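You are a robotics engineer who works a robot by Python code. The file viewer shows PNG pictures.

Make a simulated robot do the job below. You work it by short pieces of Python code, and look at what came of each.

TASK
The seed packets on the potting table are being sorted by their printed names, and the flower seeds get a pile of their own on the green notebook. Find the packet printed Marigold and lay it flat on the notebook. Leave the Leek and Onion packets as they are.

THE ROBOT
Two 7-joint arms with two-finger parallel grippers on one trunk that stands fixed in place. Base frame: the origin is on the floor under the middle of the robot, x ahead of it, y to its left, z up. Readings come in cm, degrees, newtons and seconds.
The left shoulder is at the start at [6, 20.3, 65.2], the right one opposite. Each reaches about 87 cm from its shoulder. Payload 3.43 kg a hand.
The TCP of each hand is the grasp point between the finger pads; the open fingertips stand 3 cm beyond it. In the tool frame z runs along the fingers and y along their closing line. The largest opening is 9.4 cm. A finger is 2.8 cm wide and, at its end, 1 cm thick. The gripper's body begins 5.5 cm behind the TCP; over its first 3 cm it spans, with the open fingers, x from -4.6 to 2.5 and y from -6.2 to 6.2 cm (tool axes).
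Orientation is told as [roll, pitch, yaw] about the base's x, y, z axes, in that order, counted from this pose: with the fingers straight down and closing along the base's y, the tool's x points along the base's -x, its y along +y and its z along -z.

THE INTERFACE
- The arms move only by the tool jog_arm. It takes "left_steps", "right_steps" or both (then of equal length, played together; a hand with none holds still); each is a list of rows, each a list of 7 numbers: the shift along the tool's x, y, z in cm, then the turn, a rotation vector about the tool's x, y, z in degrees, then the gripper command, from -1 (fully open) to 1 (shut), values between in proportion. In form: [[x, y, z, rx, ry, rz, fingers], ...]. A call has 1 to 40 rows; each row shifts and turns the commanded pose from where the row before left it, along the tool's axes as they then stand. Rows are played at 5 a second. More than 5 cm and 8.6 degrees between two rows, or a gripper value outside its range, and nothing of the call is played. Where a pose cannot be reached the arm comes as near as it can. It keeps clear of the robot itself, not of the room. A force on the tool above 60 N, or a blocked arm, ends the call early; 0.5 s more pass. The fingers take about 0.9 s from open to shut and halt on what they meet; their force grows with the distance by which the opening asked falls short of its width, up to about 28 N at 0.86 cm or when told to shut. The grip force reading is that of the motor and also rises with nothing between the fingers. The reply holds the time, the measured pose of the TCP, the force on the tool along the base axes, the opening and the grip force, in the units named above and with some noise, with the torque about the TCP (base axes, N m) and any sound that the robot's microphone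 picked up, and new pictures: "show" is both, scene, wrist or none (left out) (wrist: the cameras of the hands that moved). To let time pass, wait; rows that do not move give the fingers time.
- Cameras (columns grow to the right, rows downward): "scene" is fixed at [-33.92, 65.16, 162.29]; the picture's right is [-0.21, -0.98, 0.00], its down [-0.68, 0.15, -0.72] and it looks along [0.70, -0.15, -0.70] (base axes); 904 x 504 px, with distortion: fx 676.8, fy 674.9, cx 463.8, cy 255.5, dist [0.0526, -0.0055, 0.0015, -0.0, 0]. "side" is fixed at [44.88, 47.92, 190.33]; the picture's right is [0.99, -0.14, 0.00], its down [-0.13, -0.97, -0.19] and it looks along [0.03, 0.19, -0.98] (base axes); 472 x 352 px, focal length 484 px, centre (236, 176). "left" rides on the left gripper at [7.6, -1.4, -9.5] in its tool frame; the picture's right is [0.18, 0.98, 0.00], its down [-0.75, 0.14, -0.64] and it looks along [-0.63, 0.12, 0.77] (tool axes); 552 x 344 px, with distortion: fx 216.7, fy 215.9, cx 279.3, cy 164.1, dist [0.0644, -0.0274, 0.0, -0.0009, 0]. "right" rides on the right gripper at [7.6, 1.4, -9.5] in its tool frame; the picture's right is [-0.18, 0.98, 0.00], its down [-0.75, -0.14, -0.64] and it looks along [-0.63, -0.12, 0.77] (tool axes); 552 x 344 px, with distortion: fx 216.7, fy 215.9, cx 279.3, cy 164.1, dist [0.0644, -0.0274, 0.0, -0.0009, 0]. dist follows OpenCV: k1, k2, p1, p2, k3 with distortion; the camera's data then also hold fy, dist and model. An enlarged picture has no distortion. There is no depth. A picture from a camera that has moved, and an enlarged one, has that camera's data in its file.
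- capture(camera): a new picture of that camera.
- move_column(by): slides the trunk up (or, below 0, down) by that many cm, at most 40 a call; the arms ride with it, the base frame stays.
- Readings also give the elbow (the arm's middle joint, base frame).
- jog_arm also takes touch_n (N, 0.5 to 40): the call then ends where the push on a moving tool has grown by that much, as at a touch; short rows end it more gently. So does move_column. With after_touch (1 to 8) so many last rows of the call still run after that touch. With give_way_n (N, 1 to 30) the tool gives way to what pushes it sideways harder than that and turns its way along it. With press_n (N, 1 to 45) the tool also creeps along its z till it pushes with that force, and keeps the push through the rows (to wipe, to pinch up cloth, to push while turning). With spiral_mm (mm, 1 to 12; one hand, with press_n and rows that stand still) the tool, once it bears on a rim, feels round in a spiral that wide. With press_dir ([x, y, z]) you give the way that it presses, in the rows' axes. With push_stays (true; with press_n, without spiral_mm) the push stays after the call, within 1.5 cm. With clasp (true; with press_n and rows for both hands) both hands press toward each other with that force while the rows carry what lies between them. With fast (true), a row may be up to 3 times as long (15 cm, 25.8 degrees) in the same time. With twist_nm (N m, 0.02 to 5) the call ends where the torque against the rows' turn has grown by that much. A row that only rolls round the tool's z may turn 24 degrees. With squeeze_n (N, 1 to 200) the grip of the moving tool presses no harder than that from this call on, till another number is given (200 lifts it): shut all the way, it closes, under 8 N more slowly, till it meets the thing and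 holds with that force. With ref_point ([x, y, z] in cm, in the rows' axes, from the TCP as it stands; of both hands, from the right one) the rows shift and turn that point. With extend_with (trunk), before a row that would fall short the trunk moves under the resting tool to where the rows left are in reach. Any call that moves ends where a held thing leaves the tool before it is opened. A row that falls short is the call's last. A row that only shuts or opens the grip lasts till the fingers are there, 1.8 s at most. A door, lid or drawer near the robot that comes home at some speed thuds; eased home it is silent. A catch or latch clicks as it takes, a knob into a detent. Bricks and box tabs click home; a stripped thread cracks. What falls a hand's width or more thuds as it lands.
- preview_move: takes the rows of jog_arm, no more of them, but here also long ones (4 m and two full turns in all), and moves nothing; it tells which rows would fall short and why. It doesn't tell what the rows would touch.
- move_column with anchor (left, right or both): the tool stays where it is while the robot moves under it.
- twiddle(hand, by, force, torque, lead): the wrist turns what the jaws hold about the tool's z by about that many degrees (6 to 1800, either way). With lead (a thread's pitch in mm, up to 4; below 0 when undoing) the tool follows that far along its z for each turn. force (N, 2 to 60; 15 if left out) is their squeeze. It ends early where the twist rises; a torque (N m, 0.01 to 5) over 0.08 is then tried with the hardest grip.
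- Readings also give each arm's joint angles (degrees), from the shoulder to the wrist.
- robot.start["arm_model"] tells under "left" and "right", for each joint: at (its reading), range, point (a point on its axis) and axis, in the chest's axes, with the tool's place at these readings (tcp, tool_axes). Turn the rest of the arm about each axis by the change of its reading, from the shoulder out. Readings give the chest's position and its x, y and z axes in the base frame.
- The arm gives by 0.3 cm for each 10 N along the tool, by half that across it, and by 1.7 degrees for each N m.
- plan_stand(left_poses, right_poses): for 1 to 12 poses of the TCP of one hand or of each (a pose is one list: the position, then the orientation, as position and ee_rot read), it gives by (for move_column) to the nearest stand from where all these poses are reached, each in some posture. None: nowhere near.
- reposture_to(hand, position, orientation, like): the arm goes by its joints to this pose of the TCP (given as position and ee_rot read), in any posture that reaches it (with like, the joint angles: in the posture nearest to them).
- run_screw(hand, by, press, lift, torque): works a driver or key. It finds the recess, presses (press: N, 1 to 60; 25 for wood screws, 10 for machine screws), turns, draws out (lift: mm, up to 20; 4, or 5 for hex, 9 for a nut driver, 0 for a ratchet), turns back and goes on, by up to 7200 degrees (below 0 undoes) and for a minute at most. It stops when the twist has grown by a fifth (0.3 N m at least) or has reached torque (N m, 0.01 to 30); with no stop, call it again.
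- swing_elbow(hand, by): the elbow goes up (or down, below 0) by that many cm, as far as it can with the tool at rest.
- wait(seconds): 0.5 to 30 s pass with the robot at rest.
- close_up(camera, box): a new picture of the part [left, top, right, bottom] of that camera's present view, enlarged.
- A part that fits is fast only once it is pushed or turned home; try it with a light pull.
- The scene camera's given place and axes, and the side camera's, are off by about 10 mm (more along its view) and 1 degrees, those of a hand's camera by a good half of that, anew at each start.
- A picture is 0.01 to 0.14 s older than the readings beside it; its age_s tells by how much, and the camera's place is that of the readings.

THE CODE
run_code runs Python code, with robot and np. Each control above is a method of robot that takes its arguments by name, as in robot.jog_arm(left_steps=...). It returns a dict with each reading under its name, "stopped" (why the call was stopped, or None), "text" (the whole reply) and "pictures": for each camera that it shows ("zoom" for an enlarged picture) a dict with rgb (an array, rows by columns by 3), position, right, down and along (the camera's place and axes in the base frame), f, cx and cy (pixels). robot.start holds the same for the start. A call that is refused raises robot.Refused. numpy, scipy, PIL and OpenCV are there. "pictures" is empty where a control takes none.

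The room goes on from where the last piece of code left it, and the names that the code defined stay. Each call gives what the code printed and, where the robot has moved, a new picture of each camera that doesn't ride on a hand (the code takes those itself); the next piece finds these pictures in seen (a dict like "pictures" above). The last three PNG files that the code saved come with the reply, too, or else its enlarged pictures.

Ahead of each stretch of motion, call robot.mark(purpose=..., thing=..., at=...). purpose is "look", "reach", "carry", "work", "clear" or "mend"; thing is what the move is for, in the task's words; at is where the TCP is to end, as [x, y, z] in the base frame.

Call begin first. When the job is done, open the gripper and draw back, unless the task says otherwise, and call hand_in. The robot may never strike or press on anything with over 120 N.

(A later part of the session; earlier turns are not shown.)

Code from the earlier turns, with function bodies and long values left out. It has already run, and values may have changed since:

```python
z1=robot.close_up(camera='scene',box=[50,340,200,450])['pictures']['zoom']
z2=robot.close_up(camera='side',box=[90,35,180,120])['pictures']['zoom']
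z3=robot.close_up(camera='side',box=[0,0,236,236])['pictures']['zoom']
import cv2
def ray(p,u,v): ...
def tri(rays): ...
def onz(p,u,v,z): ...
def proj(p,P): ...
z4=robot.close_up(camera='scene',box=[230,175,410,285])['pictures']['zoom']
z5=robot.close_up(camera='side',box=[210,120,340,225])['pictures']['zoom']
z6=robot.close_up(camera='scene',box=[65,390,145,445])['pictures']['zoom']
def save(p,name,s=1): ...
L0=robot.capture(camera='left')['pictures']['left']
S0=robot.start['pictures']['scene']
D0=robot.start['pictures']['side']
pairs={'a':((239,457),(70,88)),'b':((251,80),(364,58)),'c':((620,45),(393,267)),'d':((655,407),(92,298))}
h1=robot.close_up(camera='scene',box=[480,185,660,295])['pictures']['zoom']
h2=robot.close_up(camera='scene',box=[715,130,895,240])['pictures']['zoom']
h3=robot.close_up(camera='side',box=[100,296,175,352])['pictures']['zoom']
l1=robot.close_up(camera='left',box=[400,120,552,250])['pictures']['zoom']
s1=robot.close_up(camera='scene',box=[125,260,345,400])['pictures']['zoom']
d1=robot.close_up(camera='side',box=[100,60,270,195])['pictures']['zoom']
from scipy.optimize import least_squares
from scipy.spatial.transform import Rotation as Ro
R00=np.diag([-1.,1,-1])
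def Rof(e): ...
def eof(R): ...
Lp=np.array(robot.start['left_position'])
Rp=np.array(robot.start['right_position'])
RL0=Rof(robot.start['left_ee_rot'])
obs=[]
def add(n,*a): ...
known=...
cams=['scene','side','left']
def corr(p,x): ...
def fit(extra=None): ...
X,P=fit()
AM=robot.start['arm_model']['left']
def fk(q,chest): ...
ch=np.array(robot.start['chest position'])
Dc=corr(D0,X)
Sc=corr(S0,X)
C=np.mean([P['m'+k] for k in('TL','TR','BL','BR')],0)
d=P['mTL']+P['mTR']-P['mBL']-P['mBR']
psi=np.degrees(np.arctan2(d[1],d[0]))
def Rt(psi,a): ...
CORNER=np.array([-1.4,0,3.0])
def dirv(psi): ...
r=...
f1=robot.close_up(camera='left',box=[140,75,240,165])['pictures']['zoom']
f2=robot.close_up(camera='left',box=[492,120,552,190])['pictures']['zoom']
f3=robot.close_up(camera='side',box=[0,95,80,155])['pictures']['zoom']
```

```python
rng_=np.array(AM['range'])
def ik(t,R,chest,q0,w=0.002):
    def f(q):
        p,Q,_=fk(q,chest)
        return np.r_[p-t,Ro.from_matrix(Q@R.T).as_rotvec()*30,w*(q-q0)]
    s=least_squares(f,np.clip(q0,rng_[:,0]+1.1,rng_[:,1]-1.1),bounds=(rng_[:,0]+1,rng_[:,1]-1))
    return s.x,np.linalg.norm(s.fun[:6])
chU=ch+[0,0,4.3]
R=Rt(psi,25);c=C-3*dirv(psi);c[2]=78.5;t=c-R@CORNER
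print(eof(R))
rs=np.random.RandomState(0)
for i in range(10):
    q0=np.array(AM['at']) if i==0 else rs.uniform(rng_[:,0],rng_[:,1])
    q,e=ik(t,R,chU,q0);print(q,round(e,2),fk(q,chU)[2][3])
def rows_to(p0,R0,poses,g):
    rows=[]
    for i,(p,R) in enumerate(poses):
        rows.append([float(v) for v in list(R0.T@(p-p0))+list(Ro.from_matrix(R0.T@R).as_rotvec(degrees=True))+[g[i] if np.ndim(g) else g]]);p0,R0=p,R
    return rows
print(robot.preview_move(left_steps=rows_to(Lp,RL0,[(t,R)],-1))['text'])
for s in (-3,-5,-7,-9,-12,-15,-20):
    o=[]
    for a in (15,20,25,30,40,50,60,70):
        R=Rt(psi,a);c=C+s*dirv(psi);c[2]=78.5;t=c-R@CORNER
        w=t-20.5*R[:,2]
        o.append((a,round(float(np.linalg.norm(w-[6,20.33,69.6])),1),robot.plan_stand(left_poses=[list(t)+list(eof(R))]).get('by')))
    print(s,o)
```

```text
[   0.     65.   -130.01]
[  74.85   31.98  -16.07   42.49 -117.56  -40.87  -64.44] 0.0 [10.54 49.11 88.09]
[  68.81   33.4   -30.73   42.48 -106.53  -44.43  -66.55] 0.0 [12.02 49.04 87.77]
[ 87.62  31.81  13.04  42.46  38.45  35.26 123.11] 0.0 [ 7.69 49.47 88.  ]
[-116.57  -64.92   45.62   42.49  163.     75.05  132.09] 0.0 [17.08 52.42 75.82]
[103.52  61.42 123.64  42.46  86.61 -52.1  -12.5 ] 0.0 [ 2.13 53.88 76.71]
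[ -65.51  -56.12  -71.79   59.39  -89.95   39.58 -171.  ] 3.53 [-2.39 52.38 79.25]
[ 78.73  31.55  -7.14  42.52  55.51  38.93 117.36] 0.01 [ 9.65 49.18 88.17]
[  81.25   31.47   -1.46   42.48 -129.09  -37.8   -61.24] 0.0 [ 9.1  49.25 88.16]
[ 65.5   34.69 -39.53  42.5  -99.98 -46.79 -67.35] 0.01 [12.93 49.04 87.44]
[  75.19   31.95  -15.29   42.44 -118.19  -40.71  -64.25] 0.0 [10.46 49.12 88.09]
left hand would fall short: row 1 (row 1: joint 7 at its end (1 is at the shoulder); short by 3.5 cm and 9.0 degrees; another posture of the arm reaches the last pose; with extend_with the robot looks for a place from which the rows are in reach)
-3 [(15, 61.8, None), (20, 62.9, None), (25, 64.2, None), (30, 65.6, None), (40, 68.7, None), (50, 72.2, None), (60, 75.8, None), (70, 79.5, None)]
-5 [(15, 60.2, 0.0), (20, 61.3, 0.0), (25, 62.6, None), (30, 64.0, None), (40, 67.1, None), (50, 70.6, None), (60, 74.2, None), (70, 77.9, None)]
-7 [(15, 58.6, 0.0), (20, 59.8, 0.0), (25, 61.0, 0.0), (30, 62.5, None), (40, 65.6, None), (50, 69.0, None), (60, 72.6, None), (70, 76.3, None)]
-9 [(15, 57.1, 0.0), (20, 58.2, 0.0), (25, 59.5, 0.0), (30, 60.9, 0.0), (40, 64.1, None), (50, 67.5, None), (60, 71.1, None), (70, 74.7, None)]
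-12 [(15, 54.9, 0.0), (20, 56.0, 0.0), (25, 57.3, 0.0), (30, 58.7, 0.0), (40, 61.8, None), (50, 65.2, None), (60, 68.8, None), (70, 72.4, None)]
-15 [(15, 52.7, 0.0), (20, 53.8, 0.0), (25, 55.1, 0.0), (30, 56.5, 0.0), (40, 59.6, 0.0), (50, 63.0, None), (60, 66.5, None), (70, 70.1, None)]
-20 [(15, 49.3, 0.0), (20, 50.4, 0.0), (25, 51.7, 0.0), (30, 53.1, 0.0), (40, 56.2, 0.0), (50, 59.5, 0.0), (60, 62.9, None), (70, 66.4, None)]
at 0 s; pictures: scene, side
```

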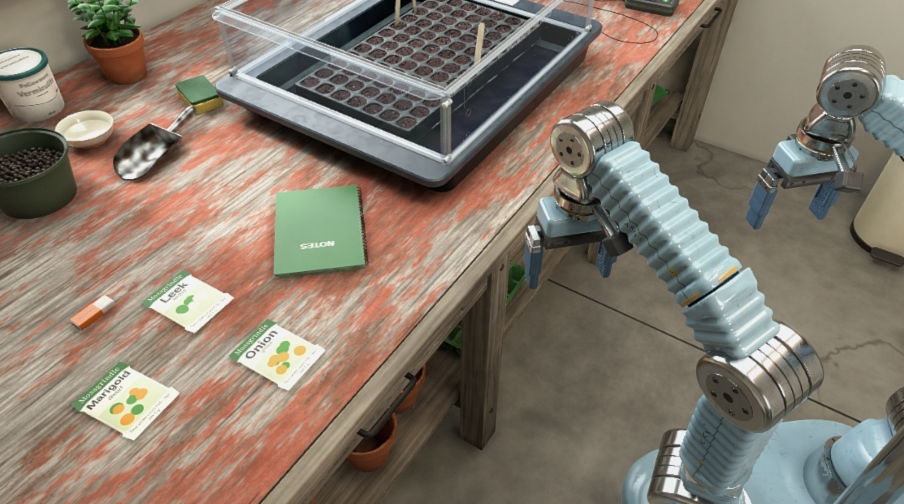

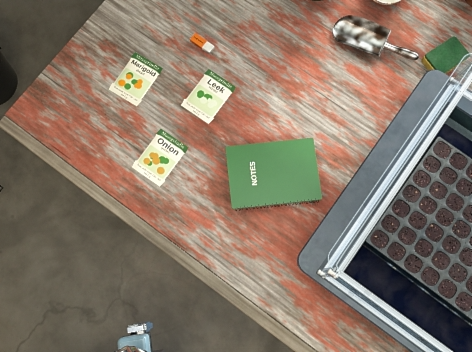

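```python
def gpose(s,a,h,psi_=None,C_=None):
    psi_=psi if psi_ is None else psi_;C_=C if C_ is None else C_
    R=Rt(psi_,a);c=np.array(C_,float)+s*dirv(psi_);c[2]=h
    return c-R@CORNER,R
q0=np.array(AM['at'])
tp,Rpre=gpose(-7,27,78.5+5)
qp,e=ik(tp,Rpre,chU,np.array([87,25,15,50,35,45,120.]));print(qp,e)
N=38
def ease(n,r=0.2):
    u=(np.arange(n)+.5)/n;v=np.minimum(1,np.minimum(u,1-u)/r);return np.cumsum(v)/v.sum()
path=[]
for u in ease(N,0.12):
    p,R,o=fk(q0+(qp-q0)*u,chU);path.append((p,R))
    print(p,eof(R),o[3],o[5])
rows=rows_to(Lp+[0,0,4.3],RL0,path,-1);A=np.array(rows);print(np.linalg.norm(A[:,:3],axis=1).max(),np.linalg.norm(A[:,3:6],axis=1).max())
for s,a in ((-3.5,27),(-2.5,27),(-1.5,27),(-.5,27)):
    print(s,a,robot.preview_move(left_steps=rows_to(Lp,RL0,path+[gpose(s,a,78.5)],-1))['text'])
```

```text
[ 90.55  23.8   12.46  46.91  37.38  40.48 126.43] 9.705365598196487e-05
[26.52 36.68 99.25] [-0.1  -0.24  0.66] [  2.06  23.87 103.69] [ 26.43  36.71 119.75]
[26.9  37.04 99.14] [-0.46 -0.93  2.47] [  2.26  24.08 103.69] [ 26.56  37.19 119.64]
[27.52 37.67 98.96] [-1.12 -2.04  5.52] [  2.59  24.41 103.69] [ 26.76  38.   119.44]
[28.38 38.56 98.7 ] [-2.21 -3.49  9.87] [  3.04  24.9  103.67] [ 27.01  39.13 119.14]
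[29.44 39.76 98.37] [-3.86 -5.16 15.6 ] [  3.6   25.53 103.62] [ 27.29  40.59 118.74]
[30.47 41.01 98.03] [-5.79 -6.6  21.55] [  4.14  26.19 103.55] [ 27.53  42.07 118.29]
[31.45 42.32 97.7 ] [-7.96 -7.74 27.65] [  4.66  26.86 103.45] [ 27.71  43.56 117.82]
[32.38 43.67 97.37] [-10.32  -8.56  33.87] [  5.15  27.54 103.33] [ 27.84  45.04 117.31]
[33.25 45.07 97.04] [-12.84  -9.03  40.2 ] [  5.62  28.24 103.18] [ 27.91  46.53 116.78]
[34.06 46.53 96.71] [-15.47  -9.13  46.6 ] [  6.05  28.94 103.01] [ 27.93  48.01 116.22]
[34.81 48.03 96.39] [-18.15  -8.85  53.04] [  6.46  29.65 102.81] [ 27.9   49.48 115.63]
[35.48 49.59 96.06] [-20.84  -8.18  59.49] [  6.85  30.37 102.6 ] [ 27.81  50.94 115.02]
[36.08 51.19 95.72] [-23.49  -7.14  65.91] [  7.2   31.1  102.35] [ 27.66  52.39 114.38]
[36.6  52.85 95.39] [-26.04  -5.72  72.28] [  7.52  31.84 102.09] [ 27.46  53.83 113.72]
[37.04 54.54 95.05] [-28.47  -3.95  78.58] [  7.81  32.57 101.8 ] [ 27.21  55.25 113.03]
[37.39 56.28 94.71] [-30.73  -1.85  84.79] [  8.07  33.32 101.5 ] [ 26.9   56.66 112.32]
[37.65 58.06 94.36] [-32.8    0.55  90.89] [  8.3   34.06 101.17] [ 26.54  58.04 111.59]
[37.81 59.87 94.01] [-34.65   3.24  96.9 ] [  8.49  34.8  100.82] [ 26.12  59.41 110.84]
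[37.87 61.72 93.65] [-36.28   6.17 102.83] [  8.66  35.54 100.45] [ 25.65  60.75 110.08]
[37.84 63.59 93.28] [-37.66   9.33 108.67] [  8.79  36.29 100.06] [ 25.13  62.07 109.29]
[37.69 65.48 92.9 ] [-38.78  12.68 114.46] [ 8.89 37.02 99.66] [ 24.55  63.35 108.49]
[37.44 67.4  92.51] [-39.64  16.19 120.22] [ 8.96 37.76 99.23] [ 23.93  64.61 107.67]
[37.08 69.32 92.11] [-40.21  19.84 125.98] [ 8.99 38.48 98.79] [ 23.25  65.84 106.84]
[36.61 71.25 91.71] [-40.48  23.6  131.78] [ 8.99 39.2  98.33] [ 22.53  67.03 106.  ]
[36.02 73.18 91.29] [-40.42  27.45 137.66] [ 8.96 39.91 97.85] [ 21.75  68.2  105.14]
[35.32 75.1  90.86] [-40.    31.34 143.67] [ 8.89 40.62 97.36] [ 20.93  69.32 104.27]
[34.5  77.01 90.42] [-39.19  35.27 149.88] [ 8.79 41.31 96.85] [ 20.07  70.41 103.39]
[33.57 78.9  89.97] [-37.91  39.18 156.37] [ 8.67 41.98 96.33] [ 19.16  71.45 102.5 ]
[32.52 80.77 89.5 ] [-36.1   43.06 163.22] [ 8.5  42.65 95.79] [ 18.21  72.46 101.61]
[31.35 82.6  89.03] [-33.65  46.84 170.56] [ 8.31 43.3  95.24] [ 17.21  73.43 100.7 ]
[30.07 84.38 88.54] [-30.43  50.48 178.53] [ 8.09 43.93 94.68] [16.18 74.35 99.79]
[28.68 86.12 88.05] [ -26.28   53.9  -172.69] [ 7.83 44.55 94.11] [15.11 75.22 98.88]
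[27.18 87.81 87.54] [ -21.04   57.03 -162.93] [ 7.55 45.15 93.52] [14.   76.06 97.96]
[25.59 89.41 87.03] [ -14.61   59.69 -152.15] [ 7.23 45.72 92.93] [12.87 76.83 97.05]
[24.29 90.61 86.63] [  -8.71   61.4  -142.92] [ 6.97 46.15 92.47] [11.97 77.4  96.33]
[23.32 91.44 86.34] [  -4.01   62.38 -135.88] [ 6.78 46.45 92.13] [11.32 77.79 95.83]
[22.72 91.93 86.17] [  -1.02   62.86 -131.49] [ 6.65 46.63 91.93] [10.92 78.02 95.52]
[22.52 92.09 86.11] [  -0.     63.   -130.01] [ 6.61 46.69 91.86] [10.79 78.1  95.42]
2.3127854695572716 7.005021061530681
-3.5 27 left hand would fall short: row 1, 2, 3, 4, 5 (row 1: joint 6 at its end (1 is at the shoulder); short by 3.4 cm and 1.0 degrees; another posture of the arm reaches the last pose; with extend_with the robot looks for a place from which the rows are in reach)
-2.5 27 left hand would fall short: row 1, 2, 3, 4, 5, 39 (row 1: joint 6 at its end (1 is at the shoulder); short by 3.4 cm and 1.0 degrees; no clear posture reaches the last pose from here; it does with the tool turned by [22.0, -6.0, 19.0] degrees about the base axes; with extend_with the robot looks for a place from which the rows are in reach)
-1.5 27 left hand would fall short: row 1, 2, 3, 4, 5, 39 (row 1: joint 6 at its end (1 is at the shoulder); short by 3.4 cm and 1.0 degrees; no clear posture reaches the last pose from here; it does with the tool turned by [22.0, -6.0, 19.0] degrees about the base axes; with extend_with the robot looks for a place from which the rows are in reach)
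-0.5 27 left hand would fall short: row 1, 2, 3, 4, 5, 39 (row 1: joint 6 at its end (1 is at the shoulder); short by 3.4 cm and 1.0 degrees; no clear posture reaches the last pose from here; it does with the tool turned by [22.0, -6.0, 19.0] degrees about the base axes; with extend_with the robot looks for a place from which the rows are in reach)
at 0 s; pictures: scene, side
```

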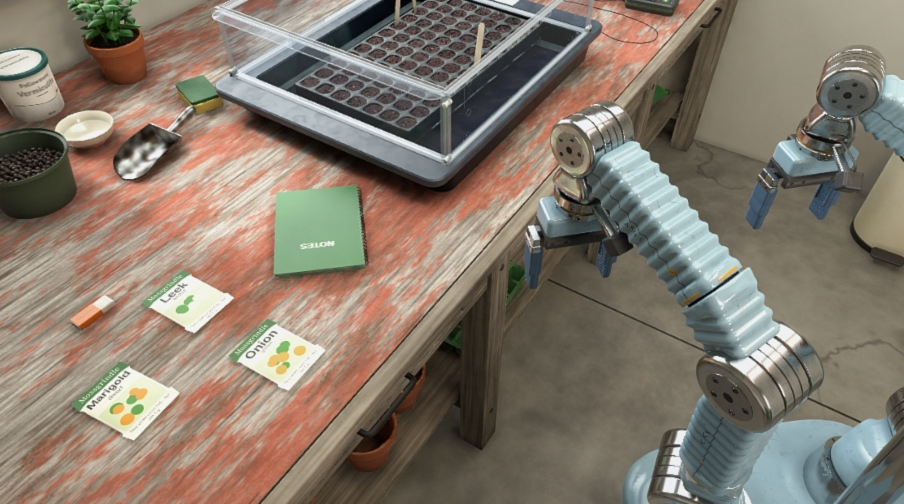

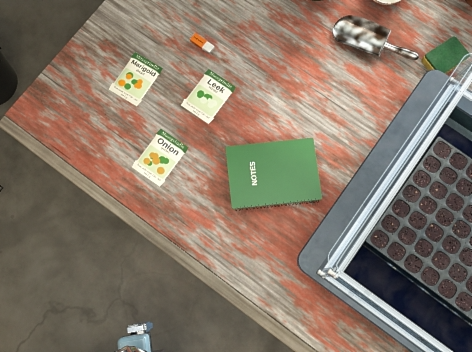

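```python
def st(r):
    global cur
    cur=r
    print('stopped',r['stopped'],{k:r[k] for k in r if k.startswith('left_') or k in('clock','chest position','sound')})
def pose(r=None):
    r=r or cur
    return np.array(r['left_position']),Rof(r['left_ee_rot'])
robot.mark(purpose='reach',thing='Marigold packet',at=[float(v) for v in tp])
r=robot.move_column(by=4.2);st(r)
p0,R0_=pose()
chU=np.array(r['chest position'])
q0=np.array(r['left_joint angles'])
qp,e=ik(tp,Rpre,chU,np.array([87,25,15,50,35,45,120.]))
off=p0-fk(q0,chU)[0]
path=[]
for u in ease(36,0.12):
    p,R,o=fk(q0+(qp-q0)*u,chU);path.append((p+off*(1-u),R))
rows=rows_to(p0,R0_,path,-1)
pv=robot.preview_move(left_steps=rows_to(p0,R0_,path+[gpose(-2.5,27,78.5)],-1));print(pv)
```

```text
stopped None {'clock': 1.1, 'left_position': [26.39, 36.48, 98.92], 'left_ee_rot': [-0.1, 0.2, 0.1], 'left_force': [0.5, 0.3, -0.2], 'left_wrist_torque': [0.02, 0.01, 0.02], 'left_width': 9.38, 'left_gripper_force': 0.1, 'left_joint angles': [52.6, -20.5, 31.4, 75.9, -8.8, 113.9, -26.2], 'left_elbow': [1.91, 23.91, 103.75], 'chest position': [0.01, 0.13, 69.44]}
{'stopped': None, 'text': 'every row is in reach', 'every row is in reach': '', 'pictures': {}}
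at 1 s; pictures: scene, side
```

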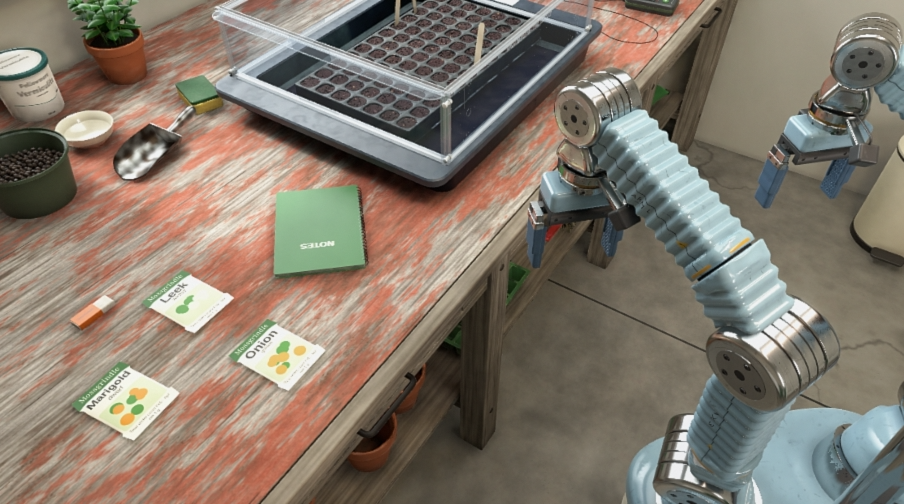

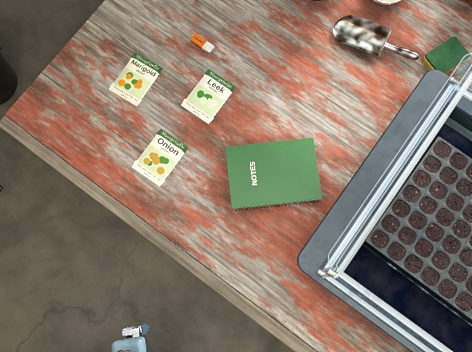

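```python
HP=np.array([[x,y,3] for x in(-1.4,1.4) for y in(-5.7,5.7)]+[[x,y,z] for x in(-4.6,2.5) for y in(-6.2,6.2) for z in(-5.5,-8.5)]+[[9.5,y,z] for y in(-3.5,.7) for z in(-9,-13)])
def low(path): return np.array([(HP@R.T+p)[:,2].min() for p,R in path])
print(low(path).min())
assert low(path).min()>82
r=robot.jog_arm(left_steps=rows);st(r)
cmd=path[-1];print(cmd[0],eof(cmd[1]))
L1=robot.capture(camera='left')['pictures']['left'];L1['cam']='left';L1['Rt']=pose()[1]
im=cv2.resize(L1['rgb'],None,fx=2,fy=2,interpolation=cv2.INTER_CUBIC)
for k in P:
    u=proj(corr(L1,X),P[k])
    if k[0]=='m': print(k,u);cv2.circle(im,(int(u[0]*2),int(u[1]*2)),2,(255,0,0),-1)
save(im,'L1.png')
```

```text
83.49995303834653
stopped None {'clock': 9.4, 'left_position': [22.66, 92.12, 86.38], 'left_ee_rot': [0.2, 63.3, -130.1], 'left_force': [0.6, -0.5, 0.1], 'left_wrist_torque': [-0.01, 0.0, 0.01], 'left_width': 9.38, 'left_gripper_force': 0.1, 'left_joint angles': [86.9, 23.6, 5.5, 45.7, 42.3, 42.4, 125.1], 'left_elbow': [7.41, 46.49, 91.7], 'chest position': [0.07, 0.14, 69.27]}
[22.52 92.09 86.11] [  -0.     63.   -130.01]
mBL [221.11 147.34]
mBR [308.36 158.53]
mTL [239.24  53.2 ]
mTR [310.91  68.2 ]
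mgreen [263.23 123.94]
morange [245.91 120.84]
at 9 s; pictures: scene, side, L1.png
```

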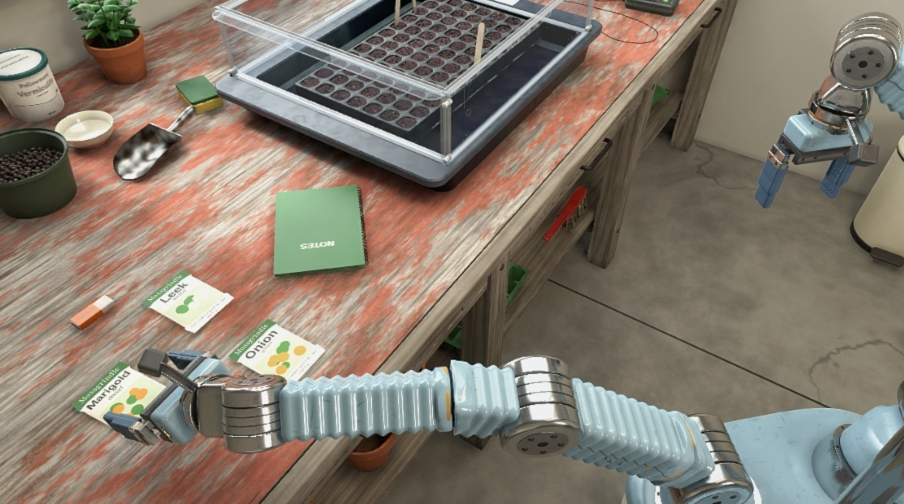

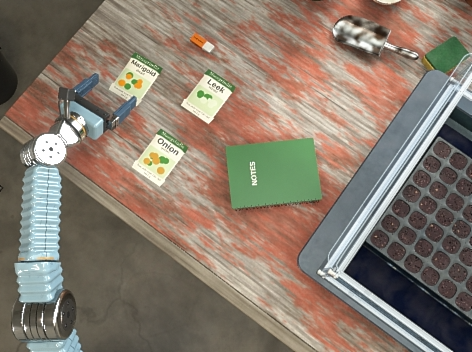

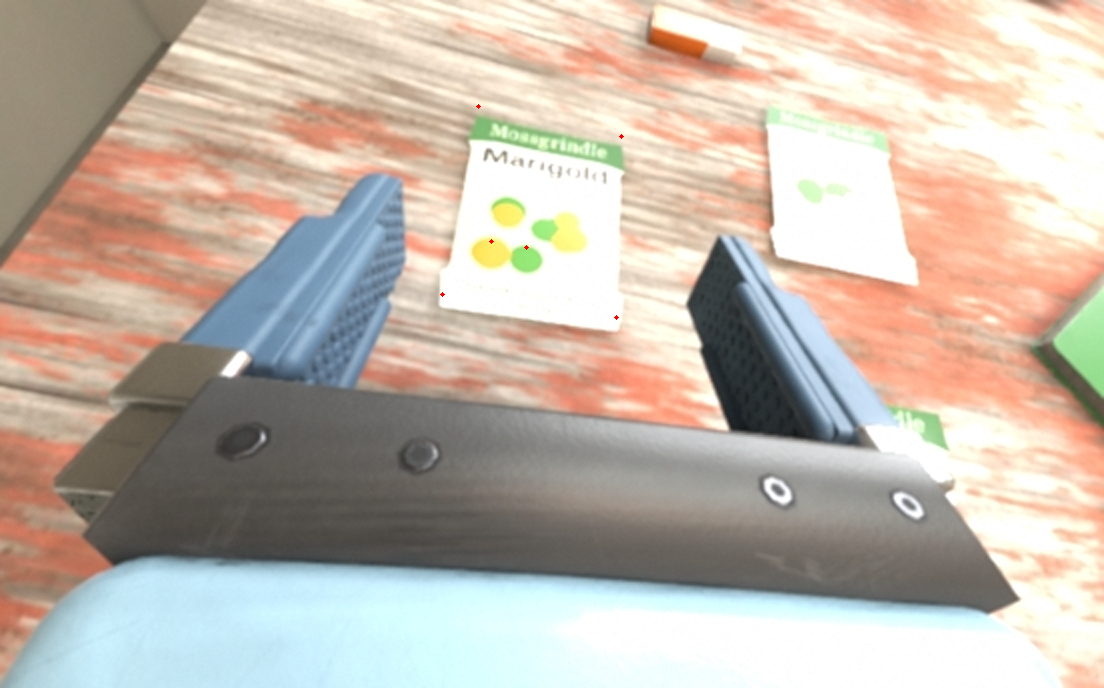

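```python
l2=robot.close_up(camera='left',box=[170,40,390,178])['pictures']['zoom'];l2['cam']='left';l2['Rt']=pose()[1]
d2=robot.close_up(camera='side',box=[45,45,175,142])['pictures']['zoom'];d2['cam']='side'
s2=robot.close_up(camera='scene',box=[60,335,280,458])['pictures']['zoom'];s2['cam']='scene'
p1,R1=pose()
for nm,h,sc in (('l2',l2,2),('d2',d2,2),('s2',s2,1)):
    im=cv2.resize(h['rgb'],None,fx=sc,fy=sc,interpolation=cv2.INTER_CUBIC)
    for sy in (-1,1):
        for dx in (-1.4,1.4):
            u=proj(corr(h,X),p1+R1@[dx,sy*4.69,3])*sc;print(nm,dx,sy,u)
            cv2.circle(im,(int(u[0]),int(u[1])),2,(255,0,0),-1)
    save(im,nm+'.png')
print(l2['position'],L1['position'],p1+R1@[7.6,-1.4,-9.5])
```

```text
l2 -1.4 -1 [176.48 432.57]
l2 1.4 -1 [169.34 228.68]
l2 -1.4 1 [841.94 535.25]
l2 1.4 1 [919.74 361.41]
d2 -1.4 -1 [391.61 283.96]
d2 1.4 -1 [392.52 221.36]
d2 -1.4 1 [632.94 429.44]
d2 1.4 1 [638.78 369.24]
s2 -1.4 -1 [266.47 371.17]
s2 1.4 -1 [208.91 311.66]
s2 -1.4 1 [484.05 151.48]
s2 1.4 1 [433.42  92.45]
[18.39 89.14 97.41] [18.39 89.14 97.41] [18.3  89.17 97.44]
at 9 s; pictures: l2.png, d2.png, s2.png
```

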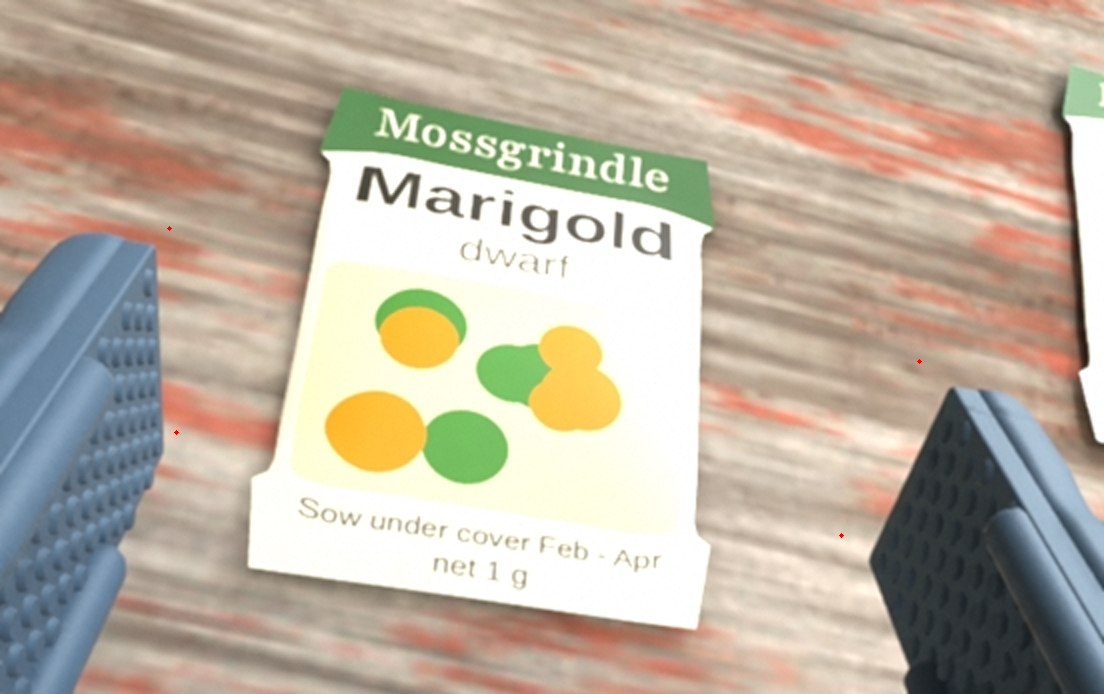

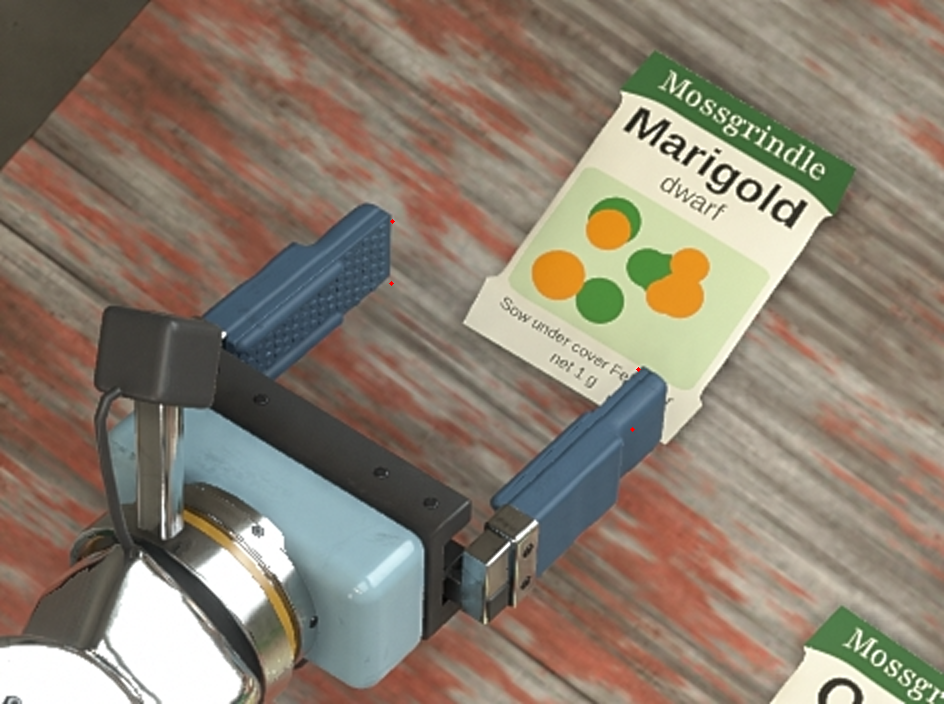

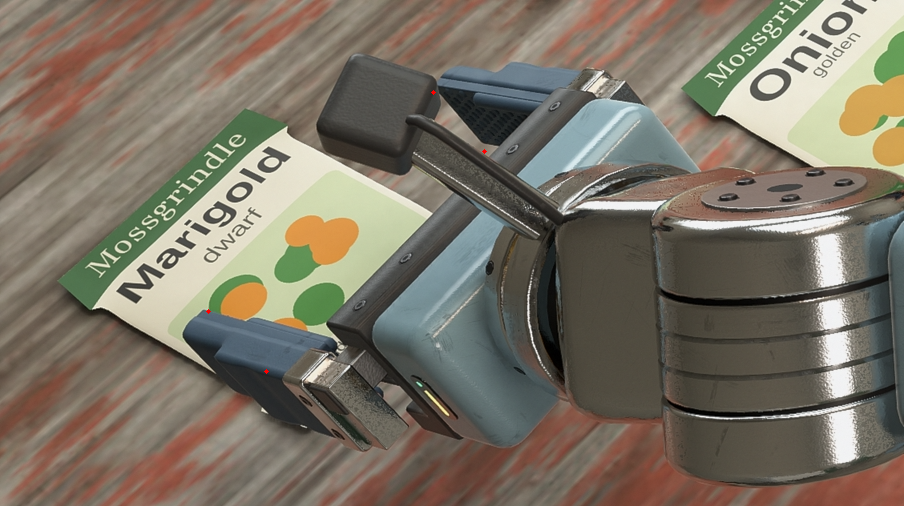

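```python
add('mTL',(l2,345/2,87/2));add('mTR',(l2,708/2,162/2));add('mBR',(l2,697/2,630/2));add('mBL',(l2,247/2,567/2));add('morange',(l2,375.5/2,431/2));add('mgreen',(l2,465/2,446.5/2))
known+= [(l2,155/2,246/2,p1+R1@[1.4,-4.8,3]),(l2,163/2,452/2,p1+R1@[-1.4,-4.8,3]),(l2,951/2,387/2,p1+R1@[1.4,4.8,3]),(l2,869/2,560/2,p1+R1@[-1.4,4.8,3]),
 (d2,390/2,214/2,p1+R1@[1.4,-4.8,3]),(d2,389/2,277/2,p1+R1@[-1.4,-4.8,3]),(d2,642/2,366/2,p1+R1@[1.4,4.8,3]),(s2,204,311,p1+R1@[1.4,-4.8,3])]
X,P=fit()
C=np.mean([P['m'+k] for k in('TL','TR','BL','BR')],0);d=P['mTL']+P['mTR']-P['mBL']-P['mBR'];psi=np.degrees(np.arctan2(d[1],d[0]));print(C,psi)
for k in ('mTL','mTR','mBL','mBR'): print(k,R1.T@(P[k]-p1))
for h,u,v,Xw in known[-8:]: print(proj(corr(h,X),Xw)-[u,v])
for uv in ((290,375),(698,440)): print('waist',R1.T@(onz(corr(l2,X),uv[0]/2,uv[1]/2,C[2])-p1))
print(R1)
```

```text
cost 27.936360472967756 99
[[ 0.81 -0.13 -0.78 -0.35  1.42  0.12]
 [ 0.54  0.94 -0.44  0.44 -0.13 -0.74]
 [-0.57 -0.2   0.24 -0.72 -0.67 -0.23]]
lBL [38.27 90.54 78.36] [0.08 0.08 0.13]
lBR [44.3  84.95 78.35] [0.09 0.08 0.13]
lTL [46.25 98.88 78.41] [0.1  0.1  0.13]
lTR [52.23 93.28 78.41] [0.11 0.1  0.13]
mBL [21.34 97.16 78.36] [0.06 0.08 0.13]
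mBR [27.73 91.92 78.33] [0.07 0.07 0.13]
mTL [ 28.81 106.02  78.48] [0.07 0.1  0.13]
mTR [ 35.04 100.7   78.47] [0.08 0.09 0.13]
mgreen [26.01 97.23 78.55] [0.07 0.08 0.16]
morange [24.73 98.34 78.56] [0.07 0.09 0.16]
na [47.47 78.57 79.14] [0.1  0.07 0.14]
nb [68.42 77.67 79.17] [0.16 0.09 0.15]
nc [67.71 62.71 79.16] [0.17 0.07 0.15]
nd [46.86 63.64 79.17] [0.11 0.06 0.14]
oBL [24.86 77.08 78.35] [0.07 0.06 0.13]
oBR [30.87 71.44 78.36] [0.07 0.06 0.12]
oTL [32.8  85.43 78.46] [0.08 0.07 0.13]
oTR [38.73 79.83 78.46] [0.08 0.07 0.12]
oor [31.56 75.18 78.41] [0.07 0.06 0.13]
[28.23 98.95 78.41] 50.04076528550402
mTL [-0.5  -4.31 16.57]
mTR [-0.53  3.89 16.56]
mBL [-5.81 -4.28  6.27]
mBR [-5.79  3.98  6.41]
[ 0.12 -0.51]
[0.41 1.15]
[ 0.24 -1.01]
[-1.   0.5]
[-0.35 -0.59]
[-0.26 -0.65]
[-0.07 -0.57]
[-2.83 -3.96]
waist [-3.92 -4.24  9.93]
waist [-3.91  3.88  9.97]
[[ 0.29  0.76  0.58]
 [ 0.34 -0.65  0.68]
 [ 0.89  0.   -0.45]]
at 9 s; pictures: none, as the robot has not moved
```

```python
from scipy.spatial.transform import Slerp
ZT=78.15
p0,R0_=pose()
for s in (-2,-1.5,-1):
    print(s,robot.preview_move(left_steps=rows_to(p0,R0_,[gpose(s,27,ZT+1.2),gpose(s,27,ZT-.3)],-1))['text'])
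SG=-2.3
tg,Rg=gpose(SG,27,ZT+1.1)
def line(p0,R0,p1,R1,n,r=0.3):
    sl=Slerp([0,1],Ro.from_matrix([R0,R1]))
    return [(p0+(p1-p0)*u,sl(min(u,1)).as_matrix()) for u in ease(n,r)]
path=line(p0,R0_,tg,Rg,7)
rows=rows_to(p0,R0_,path,-1)
pv=robot.preview_move(left_steps=rows)['text'];print(pv)
assert 'every row' in pv
robot.mark(purpose='reach',thing='Marigold packet',at=[float(v) for v in gpose(SG,27,ZT)[0]])
r=robot.jog_arm(left_steps=rows);st(r);print(tg,eof(Rg))
l3=robot.close_up(camera='left',box=[150,10,410,190])['pictures']['zoom'];l3['cam']='left';l3['Rt']=pose()[1]
s3=robot.close_up(camera='scene',box=[60,335,280,458])['pictures']['zoom'];s3['cam']='scene'
p2,R2=pose()
im=cv2.resize(l3['rgb'],None,fx=2,fy=2,interpolation=cv2.INTER_CUBIC)
for k in ('mTL','mTR','mBL','mBR','morange','mgreen'):
    u=proj(corr(l3,X),P[k])*2;cv2.circle(im,(int(u[0]),int(u[1])),2,(255,0,0),-1);print(k,u)
for sy in(-1,1):
    c=p2+R2@[-1.4,sy*4.69,3];print(c);c[2]=78.35
    u=proj(corr(l3,X),c)*2;cv2.circle(im,(int(u[0]),int(u[1])),3,(0,0,255),-1)
save(im,'l3.png');save(s3,'s3.png')
print(R2.T@(C-p2),R2)
```

```text
-2 every row is in reach
-1.5 every row is in reach
-1 every row is in reach
every row is in reach
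stopped None {'clock': 11.3, 'left_position': [25.44, 95.63, 81.98], 'left_ee_rot': [0.3, 63.0, -129.6], 'left_force': [0.0, 0.8, -0.5], 'left_wrist_torque': [-0.03, 0.01, 0.01], 'left_width': 9.38, 'left_gripper_force': 0.0, 'left_joint angles': [82.2, 35.1, 2.5, 31.8, 38.4, 42.8, 130.1], 'left_elbow': [9.02, 50.27, 86.12], 'chest position': [0.08, 0.15, 69.27]}
[25.44 95.63 81.86] [   0.     63.   -129.96]
mTL [372.95 164.4 ]
mTR [738.69 241.89]
mBL [257.23 689.66]
mBR [742.68 743.59]
morange [399.73 531.01]
mgreen [494.68 546.84]
[ 23.15 100.2   79.36]
[30.35 94.18 79.38]
[-1.21  0.    5.48] [[ 0.29  0.77  0.57]
 [ 0.35 -0.64  0.68]
 [ 0.89  0.   -0.45]]
at 11 s; pictures: scene, side, l3.png, s3.png
```

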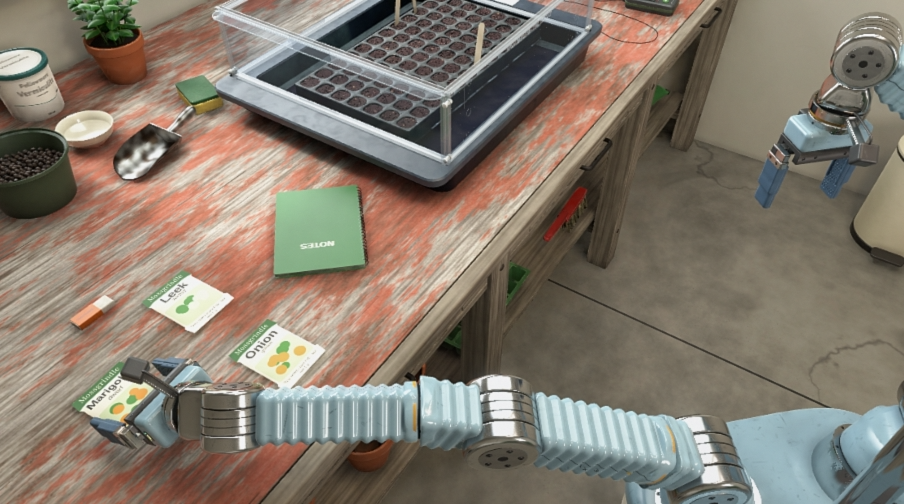

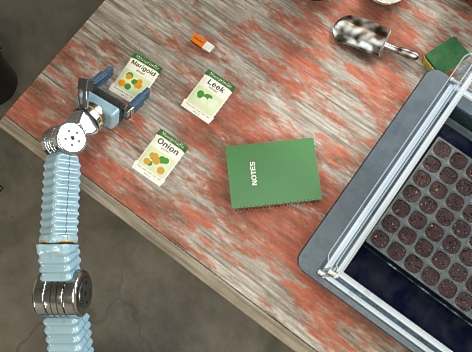

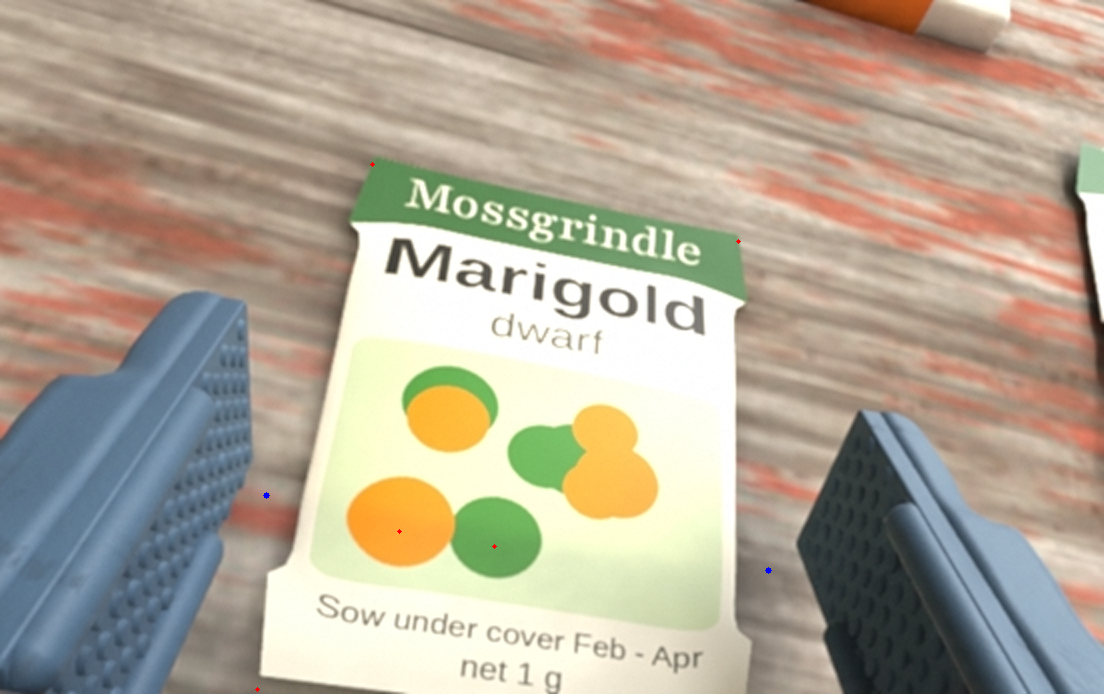

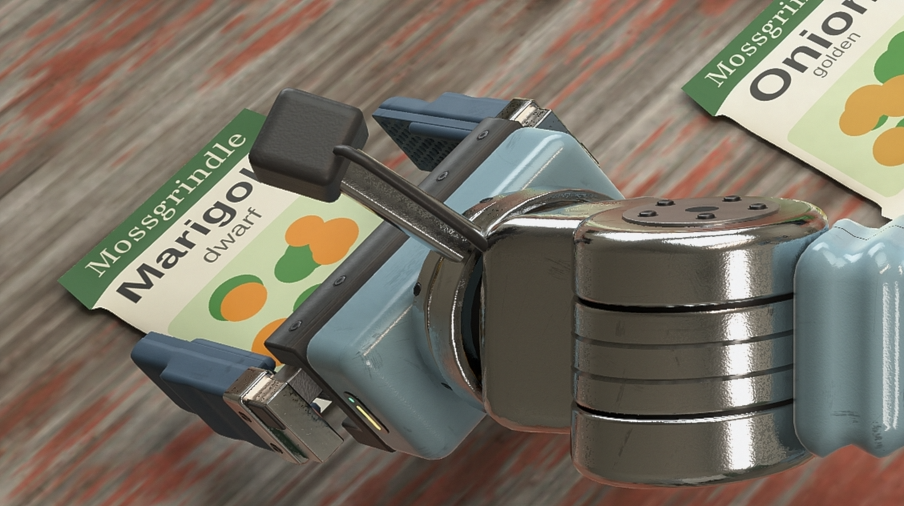

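```python
p0,R0_=pose()
dv=dirv(psi)
offs=[dv*.3+[0,0,-.25],dv*.6+[0,0,-.5]]+[dv*.6+[0,0,-.5-.1*i] for i in range(1,14)]
path=[(p0+o,R0_) for o in offs]
robot.mark(purpose='reach',thing='Marigold packet',at=[float(v) for v in gpose(SG+.6,27,ZT)[0]])
r=robot.jog_arm(left_steps=rows_to(p0,R0_,path,-1),touch_n=2.0);st(r)
p3,R3=pose()
for sy in(-1,1): print(p3+R3@[-1.4,sy*4.69,3])
l4=robot.close_up(camera='left',box=[150,10,410,190])['pictures']['zoom'];save(l4,'l4.png',2)
```

```text
stopped stopped in row 12 (left hand): the force on the tool changed by as much as was asked; the commanded pose now lies on the row's line, as far along as the tool got {'clock': 14.2, 'left_position': [25.8, 96.21, 80.5], 'left_ee_rot': [0.0, 63.1, -129.8], 'left_force': [-0.5, 0.6, 1.8], 'left_wrist_torque': [0.05, 0.02, -0.01], 'left_width': 9.38, 'left_gripper_force': 0.0, 'left_joint angles': [81.8, 36.9, 2.6, 30.8, 38.5, 41.9, 129.7], 'left_elbow': [9.58, 50.85, 85.09], 'chest position': [0.08, 0.15, 69.26]}
[ 23.5  100.78  77.89]
[30.71 94.78 77.89]
at 14 s; pictures: scene, side, l4.png
```

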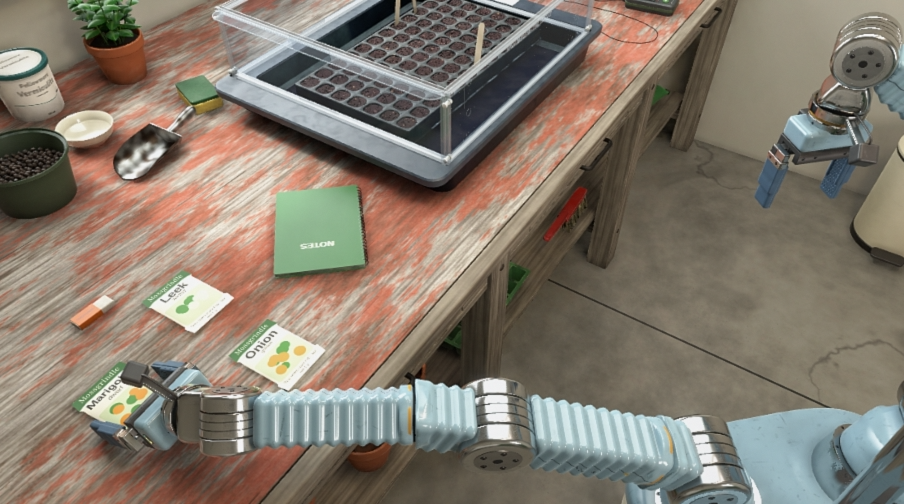

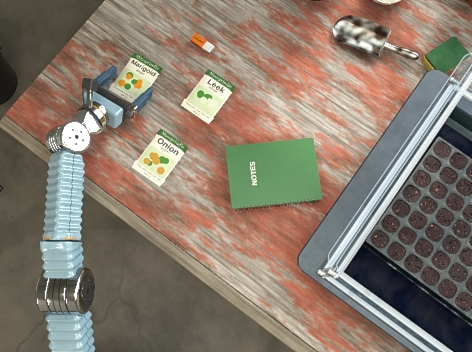

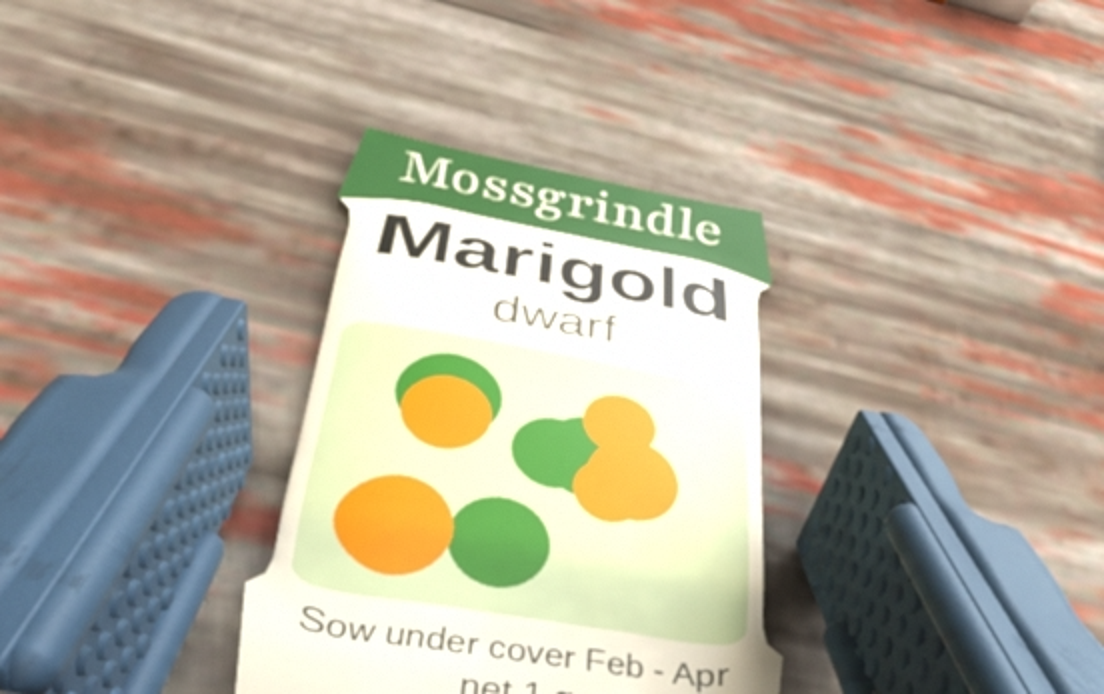

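```python
r=robot.jog_arm(left_steps=[[0,0,0,0,0,0,1]],squeeze_n=6);st(r)
l5=robot.close_up(camera='left',box=[150,10,410,190])['pictures']['zoom'];save(l5,'l5.png',2)
s5=robot.close_up(camera='scene',box=[60,345,220,455])['pictures']['zoom'];save(s5,'s5.png')
```

```text
stopped None {'clock': 20.3, 'left_position': [25.77, 96.19, 80.51], 'left_ee_rot': [0.5, 62.7, -129.5], 'left_force': [-1.1, 1.0, 1.2], 'left_mean force': [0.13, 0.0, 0.9], 'left_wrist_torque': [0.11, -0.06, 0.02], 'left_width': 1.17, 'left_gripper_force': 3.4, 'left_joint angles': [81.7, 37.2, 2.2, 30.0, 38.3, 42.7, 130.3], 'left_elbow': [9.53, 51.07, 85.17], 'chest position': [0.08, 0.16, 69.26]}
at 21 s; pictures: scene, side, l5.png, s5.png
```

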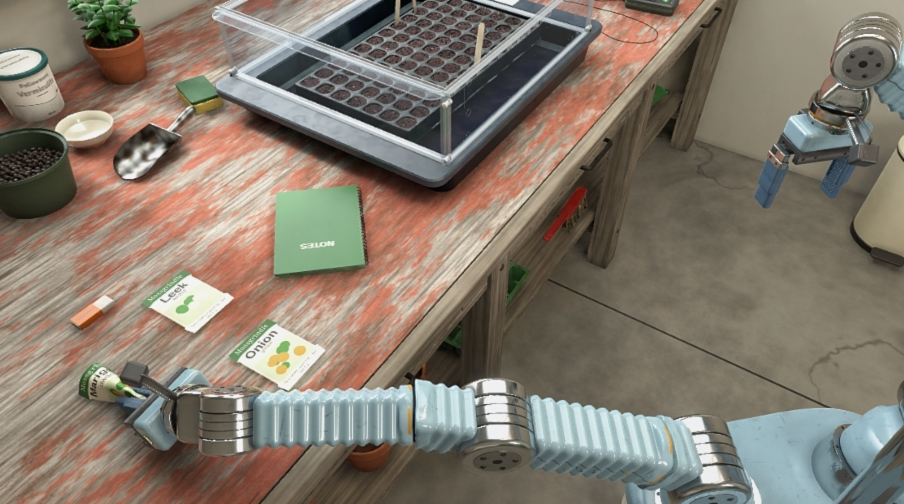

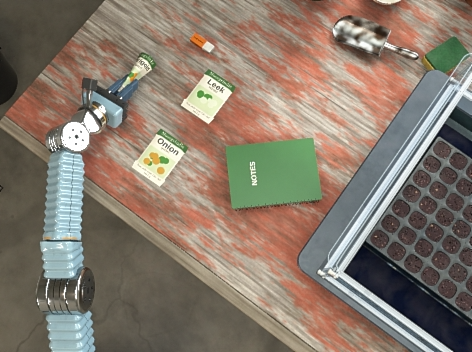

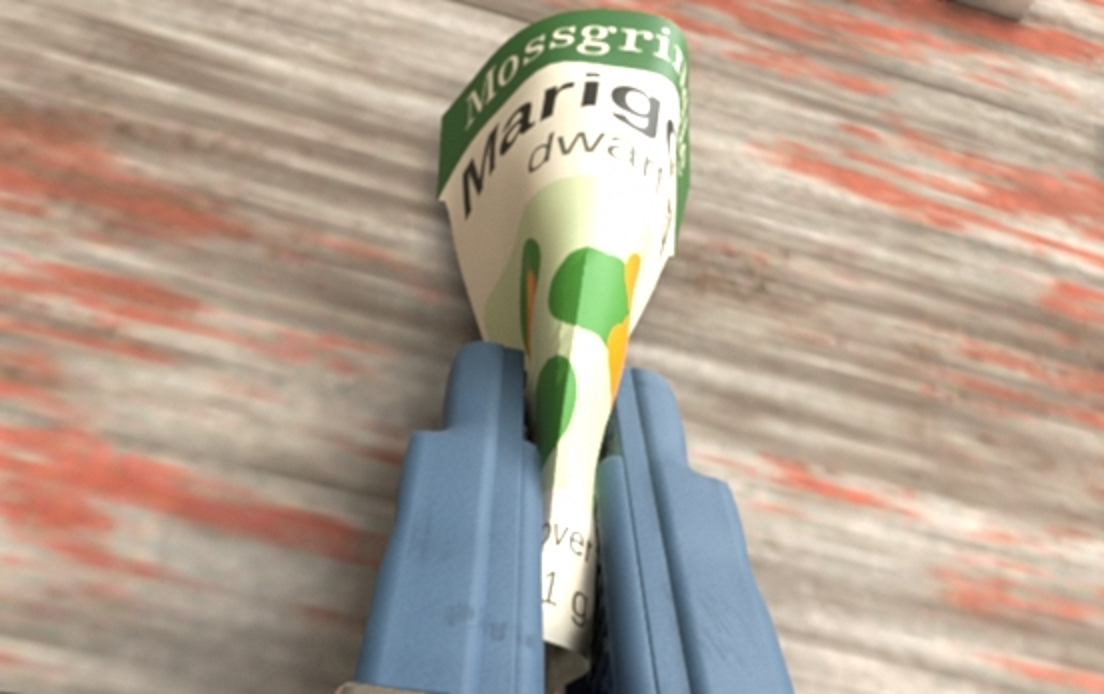

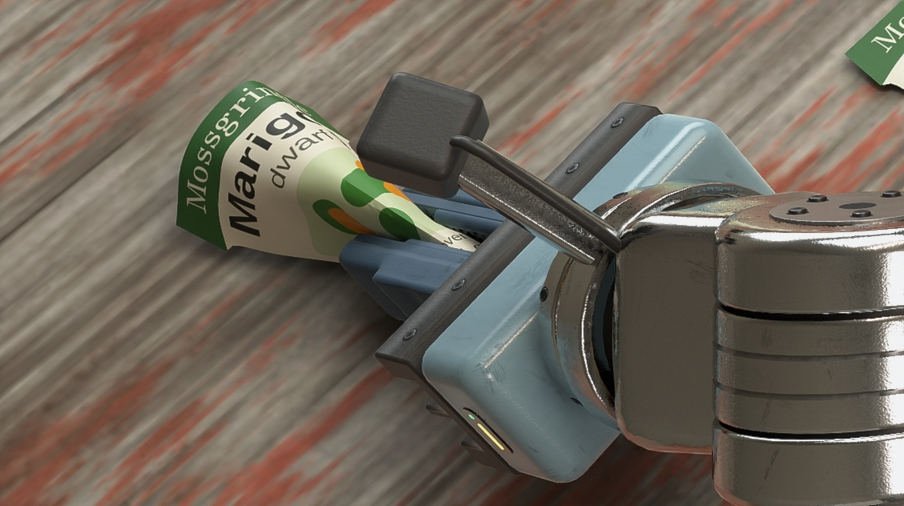

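```python
NC=np.mean([P['n'+k] for k in 'abcd'],0);dn=P['nb']+P['nc']-P['na']-P['nd'];psn=np.degrees(np.arctan2(dn[1],dn[0]));print(NC,psn)
p0,R0_=pose()
sg=(p0+R0_@CORNER-C)@dirv(psi);print(sg)
ZN=78.9;PSN=psn+3
te,Re=gpose(sg,27,ZN+1.8,PSN,NC)
sl=Slerp([0,1],Ro.from_matrix([R0_,Re]))
B=[p0,p0+np.array([0.5,-3.5,8.5]),te+np.array([-5,5,7.5]),te]
cpath=[]
for u in ease(24,0.25):
    u=min(u,1);p=(1-u)**3*B[0]+3*u*(1-u)**2*B[1]+3*u*u*(1-u)*B[2]+u**3*B[3]
    cpath.append((p,sl(u*u*(3-2*u)).as_matrix()))
for (p,R),l in zip(cpath,low(cpath)): print(p,round(np.linalg.norm(p-20.5*R[:,2]-[6,20.33,69.4]),1),round(l,1))
pv=robot.preview_move(left_steps=rows_to(p0,R0_,cpath+[gpose(sg,27,ZN-.3,PSN,NC)],1))['text'];print(pv)
assert 'every row' in pv
crow=rows_to(p0,R0_,cpath,1)
robot.mark(purpose='carry',thing='Marigold packet',at=[float(v) for v in gpose(sg,27,ZN,PSN,NC)[0]])
r=robot.jog_arm(left_steps=crow[:6],squeeze_n=4);st(r)
l6=robot.capture(camera='left')['pictures']['left'];save(l6,'l6.png',2)
s6=robot.close_up(camera='scene',box=[50,320,250,450])['pictures']['zoom'];save(s6,'s6.png')
```

```text
[57.62 70.65 79.16] -2.5164851867859896
-1.6718787165011908
[25.78 96.14 80.63] 65.7 78.0
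[25.82 95.98 80.98] 65.7 78.3
[25.94 95.68 81.54] 65.6 78.9
[26.23 95.2  82.29] 65.6 79.6
[26.77 94.47 83.19] 65.4 80.5
[27.68 93.43 84.19] 65.3 81.5
[28.95 92.13 85.16] 65.1 82.5
[30.46 90.68 85.99] 64.9 83.3
[32.18 89.12 86.68] 64.7 84.0
[34.06 87.46 87.23] 64.5 84.6
[36.06 85.73 87.64] 64.4 85.0
[38.15 83.97 87.91] 64.4 85.3
[40.28 82.19 88.03] 64.3 85.4
[42.41 80.42 87.99] 64.3 85.4
[44.5  78.69 87.81] 64.3 85.2
[46.51 77.03 87.46] 64.3 84.8
[48.4  75.46 86.96] 64.2 84.3
[50.12 74.   86.3 ] 64.0 83.7
[51.52 72.8  85.54] 63.8 82.9
[52.52 71.92 84.82] 63.5 82.2
[53.19 71.3  84.2 ] 63.2 81.6
[53.61 70.91 83.72] 62.9 81.1
[53.84 70.69 83.41] 62.8 80.8
[53.91 70.62 83.31] 62.7 80.7
every row is in reach
stopped None {'clock': 22.5, 'left_position': [27.84, 93.41, 84.38], 'left_ee_rot': [-0.2, 63.0, -133.4], 'left_force': [-0.1, 0.1, 0.5], 'left_wrist_torque': [0.0, -0.03, 0.01], 'left_width': 1.17, 'left_gripper_force': 4.0, 'left_joint angles': [80.2, 31.2, 2.8, 35.2, 38.2, 44.0, 129.2], 'left_elbow': [9.64, 49.07, 88.19], 'chest position': [0.09, 0.15, 69.26]}
at 23 s; pictures: scene, side, l6.png, s6.png
```

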